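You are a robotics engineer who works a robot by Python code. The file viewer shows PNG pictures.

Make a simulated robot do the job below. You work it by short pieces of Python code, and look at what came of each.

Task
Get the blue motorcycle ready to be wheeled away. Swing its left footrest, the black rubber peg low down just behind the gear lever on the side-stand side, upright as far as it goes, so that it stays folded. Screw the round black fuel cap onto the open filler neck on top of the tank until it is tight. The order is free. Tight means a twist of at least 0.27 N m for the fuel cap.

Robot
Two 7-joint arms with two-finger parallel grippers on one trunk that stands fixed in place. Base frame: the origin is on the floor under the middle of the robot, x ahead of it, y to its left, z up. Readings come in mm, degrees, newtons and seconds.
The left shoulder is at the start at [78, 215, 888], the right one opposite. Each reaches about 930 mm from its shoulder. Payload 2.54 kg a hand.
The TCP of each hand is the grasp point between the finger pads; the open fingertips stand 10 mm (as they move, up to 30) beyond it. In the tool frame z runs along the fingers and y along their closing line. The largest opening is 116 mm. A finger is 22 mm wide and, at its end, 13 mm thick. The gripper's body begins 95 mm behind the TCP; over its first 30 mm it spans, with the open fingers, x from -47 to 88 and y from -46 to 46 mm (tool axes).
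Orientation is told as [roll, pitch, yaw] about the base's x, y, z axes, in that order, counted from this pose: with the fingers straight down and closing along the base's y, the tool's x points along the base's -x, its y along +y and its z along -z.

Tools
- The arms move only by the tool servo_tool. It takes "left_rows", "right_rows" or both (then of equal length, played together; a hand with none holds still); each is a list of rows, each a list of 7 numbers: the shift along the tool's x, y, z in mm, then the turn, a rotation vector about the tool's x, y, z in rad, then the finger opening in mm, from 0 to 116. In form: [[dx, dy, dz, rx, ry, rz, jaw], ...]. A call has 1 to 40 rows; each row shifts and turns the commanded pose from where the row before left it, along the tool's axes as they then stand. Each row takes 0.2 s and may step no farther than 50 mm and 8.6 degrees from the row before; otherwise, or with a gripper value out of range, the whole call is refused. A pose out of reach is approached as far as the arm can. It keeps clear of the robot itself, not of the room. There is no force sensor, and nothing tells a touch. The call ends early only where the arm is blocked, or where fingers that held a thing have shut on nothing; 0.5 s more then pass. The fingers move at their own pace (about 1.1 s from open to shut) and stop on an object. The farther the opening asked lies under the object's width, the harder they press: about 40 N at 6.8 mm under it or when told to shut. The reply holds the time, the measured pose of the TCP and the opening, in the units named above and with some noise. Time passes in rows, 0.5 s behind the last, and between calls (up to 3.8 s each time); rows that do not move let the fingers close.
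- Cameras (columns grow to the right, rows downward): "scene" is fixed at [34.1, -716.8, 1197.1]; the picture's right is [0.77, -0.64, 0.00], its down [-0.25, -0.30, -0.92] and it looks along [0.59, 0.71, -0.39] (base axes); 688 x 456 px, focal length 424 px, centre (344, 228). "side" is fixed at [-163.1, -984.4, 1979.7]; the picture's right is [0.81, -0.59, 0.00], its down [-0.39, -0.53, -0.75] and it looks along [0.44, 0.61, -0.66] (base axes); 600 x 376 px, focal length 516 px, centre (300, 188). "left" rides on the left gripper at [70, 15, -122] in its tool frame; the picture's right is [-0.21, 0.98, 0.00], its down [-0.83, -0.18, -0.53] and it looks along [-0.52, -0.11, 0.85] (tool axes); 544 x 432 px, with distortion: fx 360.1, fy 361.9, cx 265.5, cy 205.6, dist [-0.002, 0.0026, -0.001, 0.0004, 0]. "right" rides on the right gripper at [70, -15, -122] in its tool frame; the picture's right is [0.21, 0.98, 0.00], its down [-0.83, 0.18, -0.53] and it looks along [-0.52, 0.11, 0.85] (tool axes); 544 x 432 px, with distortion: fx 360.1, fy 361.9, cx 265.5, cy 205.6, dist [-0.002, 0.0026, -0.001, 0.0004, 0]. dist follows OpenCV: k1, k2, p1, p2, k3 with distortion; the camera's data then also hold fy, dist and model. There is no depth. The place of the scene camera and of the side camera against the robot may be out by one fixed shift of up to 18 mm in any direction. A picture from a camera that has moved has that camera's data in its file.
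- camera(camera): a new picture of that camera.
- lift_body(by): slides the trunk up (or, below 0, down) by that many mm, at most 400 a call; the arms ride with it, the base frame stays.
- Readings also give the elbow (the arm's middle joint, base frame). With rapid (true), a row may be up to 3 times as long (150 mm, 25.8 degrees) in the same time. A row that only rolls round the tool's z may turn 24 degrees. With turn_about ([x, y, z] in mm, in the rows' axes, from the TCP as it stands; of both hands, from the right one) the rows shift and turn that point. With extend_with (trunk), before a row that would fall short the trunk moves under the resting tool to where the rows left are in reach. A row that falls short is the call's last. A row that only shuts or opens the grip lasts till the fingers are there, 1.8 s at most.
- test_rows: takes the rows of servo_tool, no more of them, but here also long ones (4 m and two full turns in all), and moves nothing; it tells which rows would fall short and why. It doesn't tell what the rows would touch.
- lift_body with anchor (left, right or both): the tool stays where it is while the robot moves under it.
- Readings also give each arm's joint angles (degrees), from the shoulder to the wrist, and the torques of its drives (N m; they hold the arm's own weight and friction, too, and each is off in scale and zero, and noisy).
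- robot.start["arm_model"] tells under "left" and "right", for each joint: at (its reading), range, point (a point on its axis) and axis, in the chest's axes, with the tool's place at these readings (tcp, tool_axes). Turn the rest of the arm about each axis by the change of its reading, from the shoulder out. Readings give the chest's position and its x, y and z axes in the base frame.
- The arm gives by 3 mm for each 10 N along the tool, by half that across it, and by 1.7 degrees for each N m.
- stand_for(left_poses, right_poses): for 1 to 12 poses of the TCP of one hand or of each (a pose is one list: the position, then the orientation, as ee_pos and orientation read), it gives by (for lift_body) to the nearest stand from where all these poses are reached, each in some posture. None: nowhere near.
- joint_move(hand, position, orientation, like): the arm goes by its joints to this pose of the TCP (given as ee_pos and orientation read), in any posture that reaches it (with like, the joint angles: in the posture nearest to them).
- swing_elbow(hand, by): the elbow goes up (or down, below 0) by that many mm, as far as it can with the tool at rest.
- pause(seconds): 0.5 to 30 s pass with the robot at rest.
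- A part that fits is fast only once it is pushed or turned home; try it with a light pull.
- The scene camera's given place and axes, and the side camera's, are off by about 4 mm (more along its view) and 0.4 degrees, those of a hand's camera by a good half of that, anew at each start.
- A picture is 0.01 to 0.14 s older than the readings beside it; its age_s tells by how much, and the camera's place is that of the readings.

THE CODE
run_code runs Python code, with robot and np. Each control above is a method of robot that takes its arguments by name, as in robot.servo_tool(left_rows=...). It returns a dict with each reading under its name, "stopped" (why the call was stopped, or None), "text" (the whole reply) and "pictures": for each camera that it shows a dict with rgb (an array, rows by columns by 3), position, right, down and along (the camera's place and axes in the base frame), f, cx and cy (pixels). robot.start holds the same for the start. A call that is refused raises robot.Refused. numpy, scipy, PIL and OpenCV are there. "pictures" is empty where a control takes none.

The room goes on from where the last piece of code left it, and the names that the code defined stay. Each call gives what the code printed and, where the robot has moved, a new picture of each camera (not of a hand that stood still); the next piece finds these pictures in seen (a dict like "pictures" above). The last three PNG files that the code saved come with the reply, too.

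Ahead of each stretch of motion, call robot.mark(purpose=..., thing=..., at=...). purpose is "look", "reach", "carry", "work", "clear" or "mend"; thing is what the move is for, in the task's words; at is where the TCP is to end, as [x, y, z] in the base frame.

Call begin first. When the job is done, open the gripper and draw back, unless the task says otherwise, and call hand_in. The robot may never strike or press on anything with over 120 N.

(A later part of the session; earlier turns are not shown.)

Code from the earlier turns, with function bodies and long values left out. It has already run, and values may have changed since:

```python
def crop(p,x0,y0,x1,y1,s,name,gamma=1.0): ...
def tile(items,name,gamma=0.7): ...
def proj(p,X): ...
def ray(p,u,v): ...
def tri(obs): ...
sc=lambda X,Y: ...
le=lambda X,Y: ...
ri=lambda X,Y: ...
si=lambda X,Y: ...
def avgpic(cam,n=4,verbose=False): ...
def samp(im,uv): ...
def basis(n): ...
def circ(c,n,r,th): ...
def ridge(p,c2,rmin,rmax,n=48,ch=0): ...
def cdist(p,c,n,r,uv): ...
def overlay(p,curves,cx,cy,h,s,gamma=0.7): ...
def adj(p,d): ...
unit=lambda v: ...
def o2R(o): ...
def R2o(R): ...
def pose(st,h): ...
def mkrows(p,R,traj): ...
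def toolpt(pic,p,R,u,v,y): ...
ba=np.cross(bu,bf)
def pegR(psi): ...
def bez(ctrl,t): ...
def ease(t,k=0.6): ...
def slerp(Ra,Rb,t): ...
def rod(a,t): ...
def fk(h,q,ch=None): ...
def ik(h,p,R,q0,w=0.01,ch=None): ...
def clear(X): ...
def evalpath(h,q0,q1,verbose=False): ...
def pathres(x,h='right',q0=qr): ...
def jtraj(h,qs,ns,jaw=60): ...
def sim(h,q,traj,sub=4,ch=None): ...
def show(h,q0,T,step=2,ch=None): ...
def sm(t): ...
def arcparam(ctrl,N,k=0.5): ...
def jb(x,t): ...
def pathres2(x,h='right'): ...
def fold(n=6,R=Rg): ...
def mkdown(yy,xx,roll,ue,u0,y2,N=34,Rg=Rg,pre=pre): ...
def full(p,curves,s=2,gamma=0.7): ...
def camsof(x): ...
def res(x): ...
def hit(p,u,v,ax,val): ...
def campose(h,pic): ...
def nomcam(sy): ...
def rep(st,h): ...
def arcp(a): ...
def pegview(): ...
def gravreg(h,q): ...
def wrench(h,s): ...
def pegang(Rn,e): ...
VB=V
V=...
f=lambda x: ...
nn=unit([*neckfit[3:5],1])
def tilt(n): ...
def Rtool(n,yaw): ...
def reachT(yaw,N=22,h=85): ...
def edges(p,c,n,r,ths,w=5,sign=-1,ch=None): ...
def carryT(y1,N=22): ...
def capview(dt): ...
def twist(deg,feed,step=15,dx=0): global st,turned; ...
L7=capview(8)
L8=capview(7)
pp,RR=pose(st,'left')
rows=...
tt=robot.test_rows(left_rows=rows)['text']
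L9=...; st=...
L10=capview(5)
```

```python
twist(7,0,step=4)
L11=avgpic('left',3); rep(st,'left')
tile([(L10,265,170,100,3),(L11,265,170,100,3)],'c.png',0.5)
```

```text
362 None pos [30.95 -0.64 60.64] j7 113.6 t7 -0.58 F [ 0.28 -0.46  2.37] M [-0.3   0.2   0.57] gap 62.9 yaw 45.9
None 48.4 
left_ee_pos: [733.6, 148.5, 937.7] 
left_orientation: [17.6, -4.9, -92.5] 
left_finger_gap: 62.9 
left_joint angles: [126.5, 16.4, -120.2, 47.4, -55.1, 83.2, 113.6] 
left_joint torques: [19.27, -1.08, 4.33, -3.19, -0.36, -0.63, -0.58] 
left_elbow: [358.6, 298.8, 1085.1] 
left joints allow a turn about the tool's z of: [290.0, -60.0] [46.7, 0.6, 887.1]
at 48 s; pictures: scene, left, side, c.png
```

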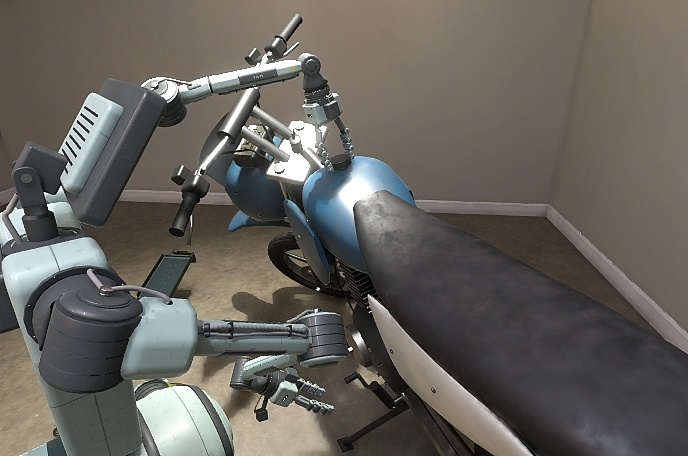

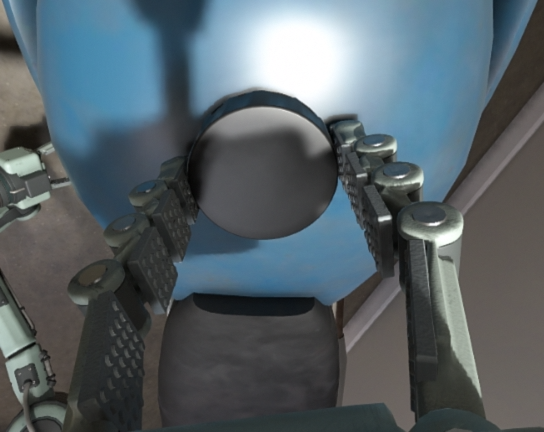

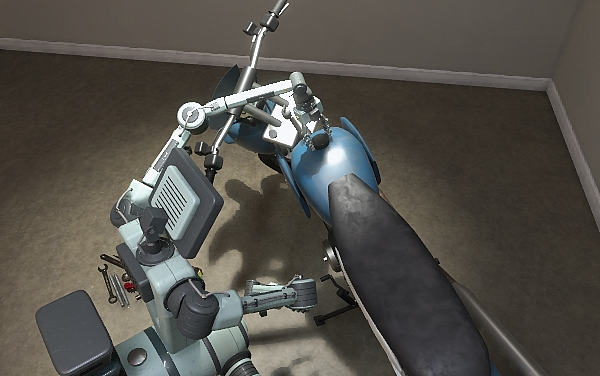

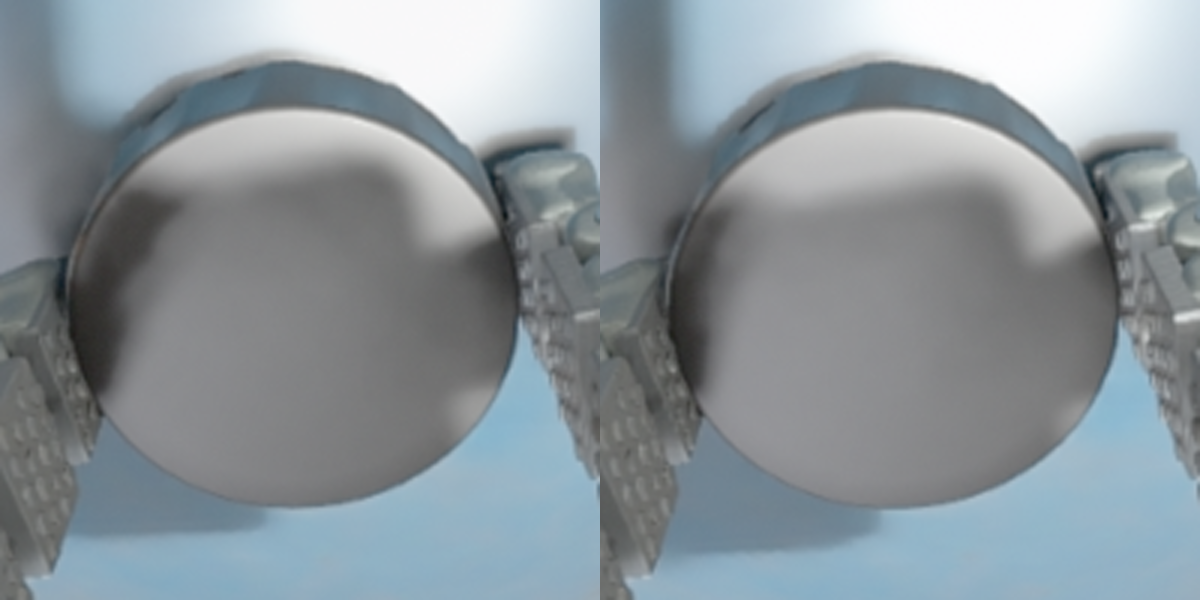

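```python
for i in range(2):
    twist(10,0,step=5)
    if st['left_joint torques'][6]<-0.8 or st['stopped']: break
L12=avgpic('left',3); rep(st,'left')
tile([(L11,265,130,70,4),(L12,265,130,70,4)],'c.png',0.5)
```

```text
372 None pos [31.26 -0.74 62.22] j7 105.2 t7 -1.42 F [-1.37  0.3   1.27] M [-0.33  0.32  1.38] gap 62.5 yaw 54.4
None 49.3 
left_ee_pos: [733.8, 148.5, 936.1] 
left_orientation: [17.9, -2.1, -100.5] 
left_finger_gap: 62.5 
left_joint angles: [126.0, 16.3, -119.2, 46.8, -56.1, 84.0, 105.2] 
left_joint torques: [20.24, -1.76, 5.42, -2.79, -0.61, -1.08, -1.42] 
left_elbow: [360.9, 298.4, 1079.6] 
left joints allow a turn about the tool's z of: [270.0, -70.0] [46.7, 0.6, 887.0]
at 49 s; pictures: scene, left, side, c.png
```

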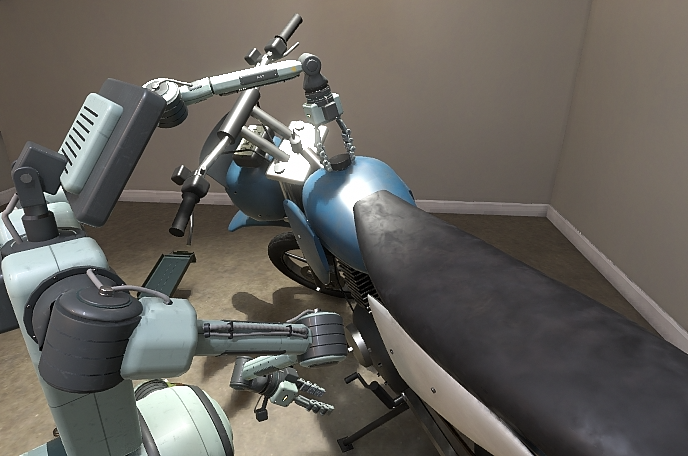

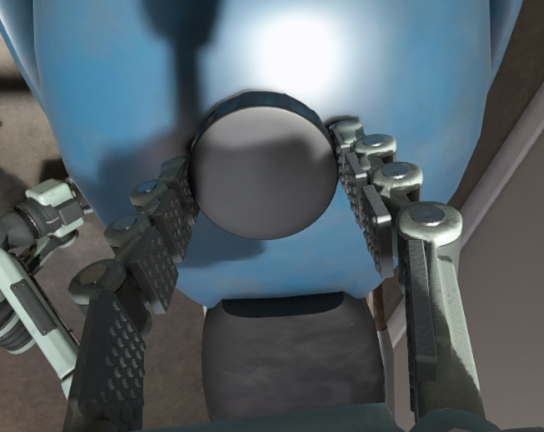

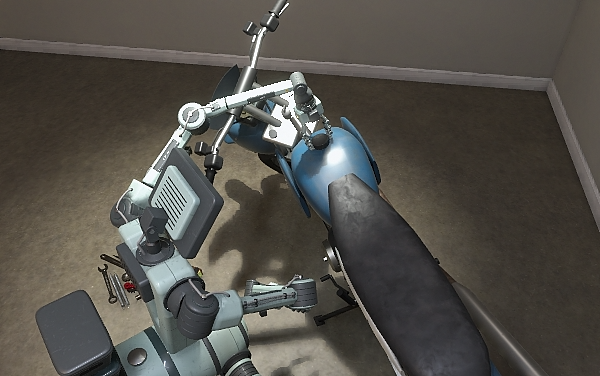

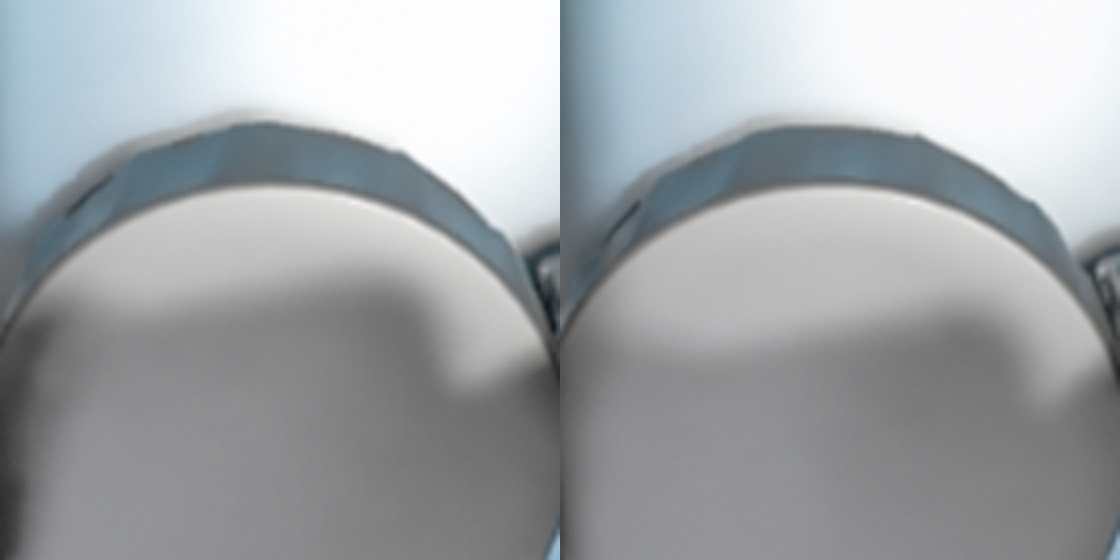

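```python
pp,RR=pose(st,'left'); end=pp+nn*115+ba*85
T=[(pp,RR,84)]+[(bez([pp,pp+nn*85,end],ease(t,0.7)),RR,84 if t<0.2 else 110) for t in np.arange(1,8)/7]
rows=mkrows(pp,RR,T); tt=robot.test_rows(left_rows=rows)['text']; print(tt)
if tt.startswith('every'):
    robot.mark(purpose='clear',thing='fuel cap',at=[float(a) for a in end])
    st=robot.servo_tool(left_rows=rows); rep(st,'left')
    Sf=avgpic('scene',4)
    tile([(Sf,340,160,25,12),(avgpic('side',3),320,142,25,12)],'a.png',0.8)
    tile([(VB[2],380,395,35,8),(Sf,380,395,35,8)],'b.png',0.55)
    tile([(V[0],250,170,90,3),(avgpic('right',3),250,170,90,3)],'c.png',0.5)
```

```text
every row is in reach
None 51.8 
left_ee_pos: [625.1, 186.3, 1016.5] 
left_orientation: [18.1, -1.3, -102.8] 
left_finger_gap: 110.3 
left_joint angles: [141.7, 29.5, -118.4, 68.5, -54.9, 89.7, 110.4] 
left_joint torques: [16.17, -3.39, 6.13, -3.97, -0.09, -0.41, -0.09] 
left_elbow: [280.4, 372.0, 1128.8] 
left joints allow a turn about the tool's z of: [290.0, -70.0] [48.3, 0.1, 889.3]
at 52 s; pictures: scene, left, side, a.png, b.png, c.png
```

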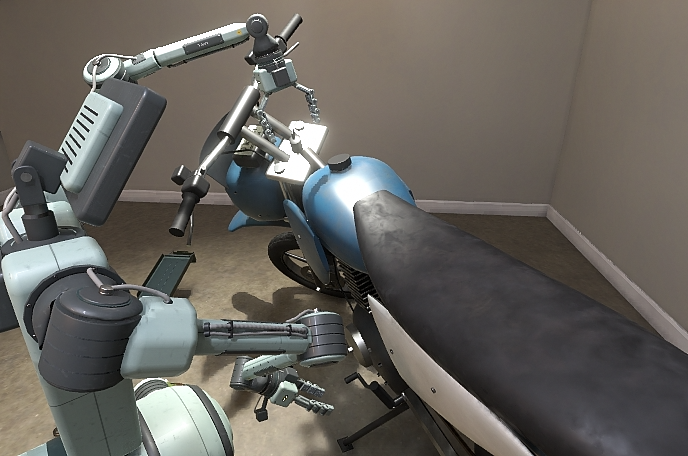

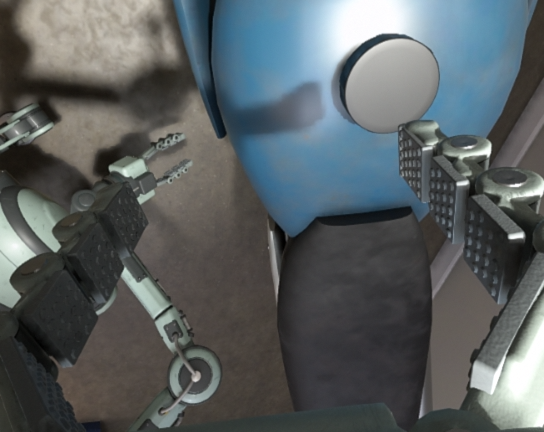

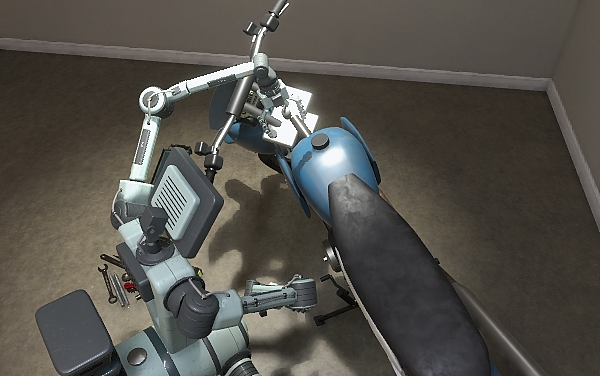

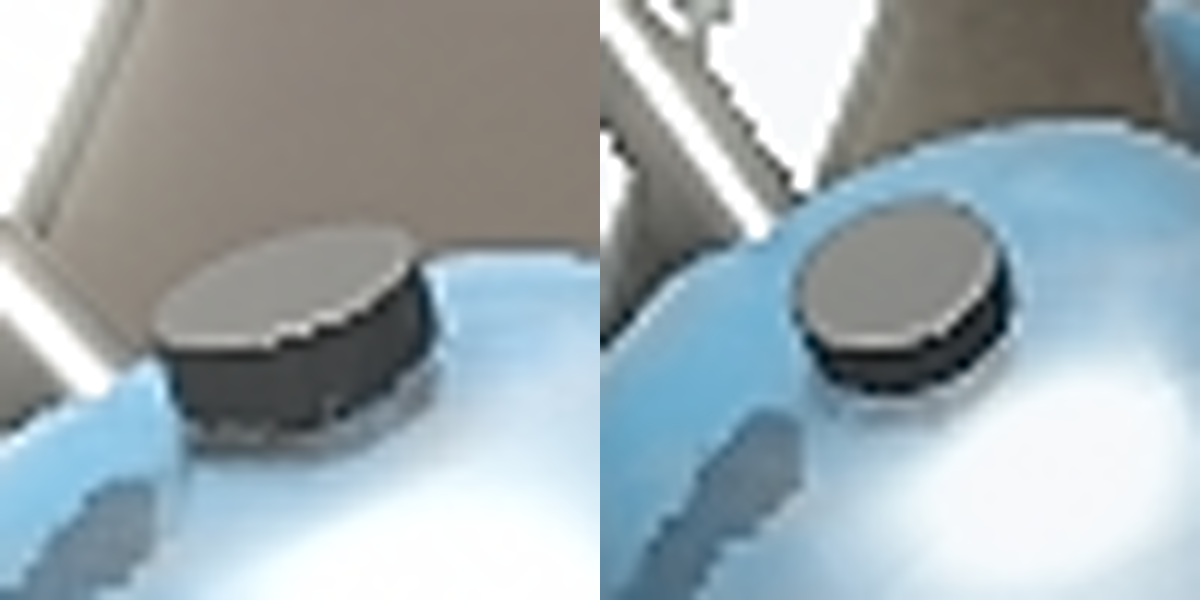

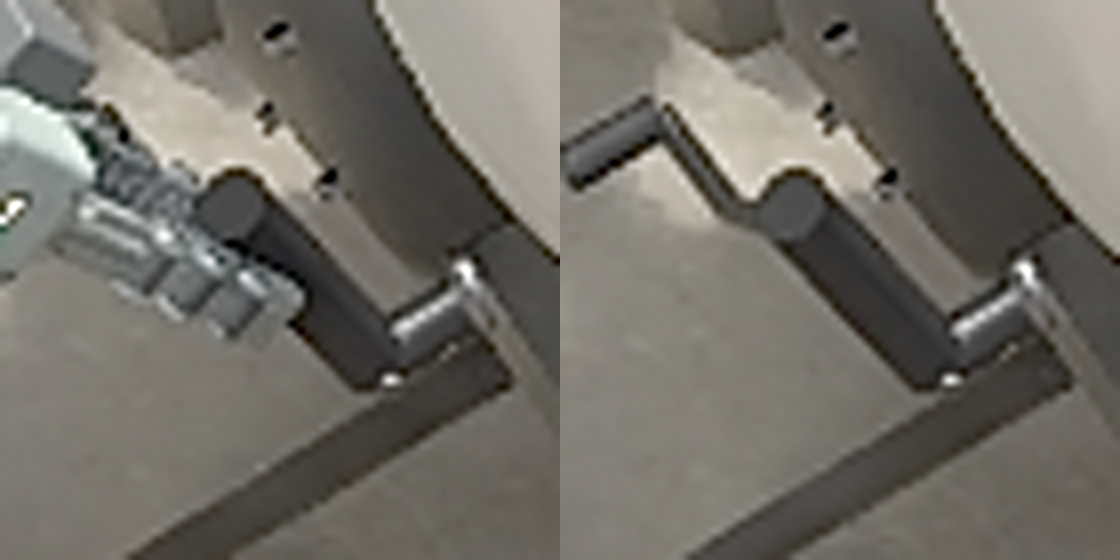

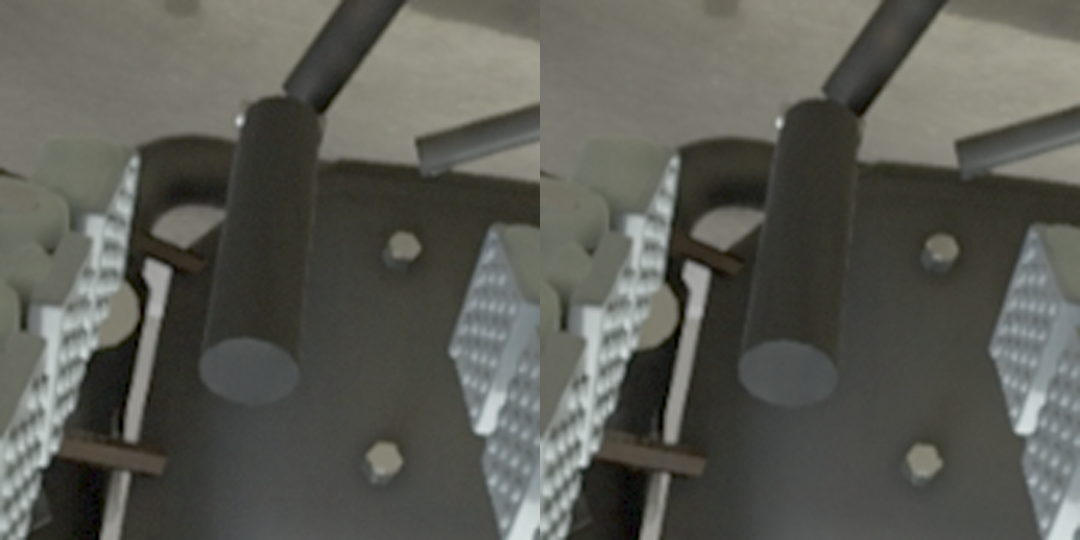

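Request:
hand_in()

```text
Handed in.
```

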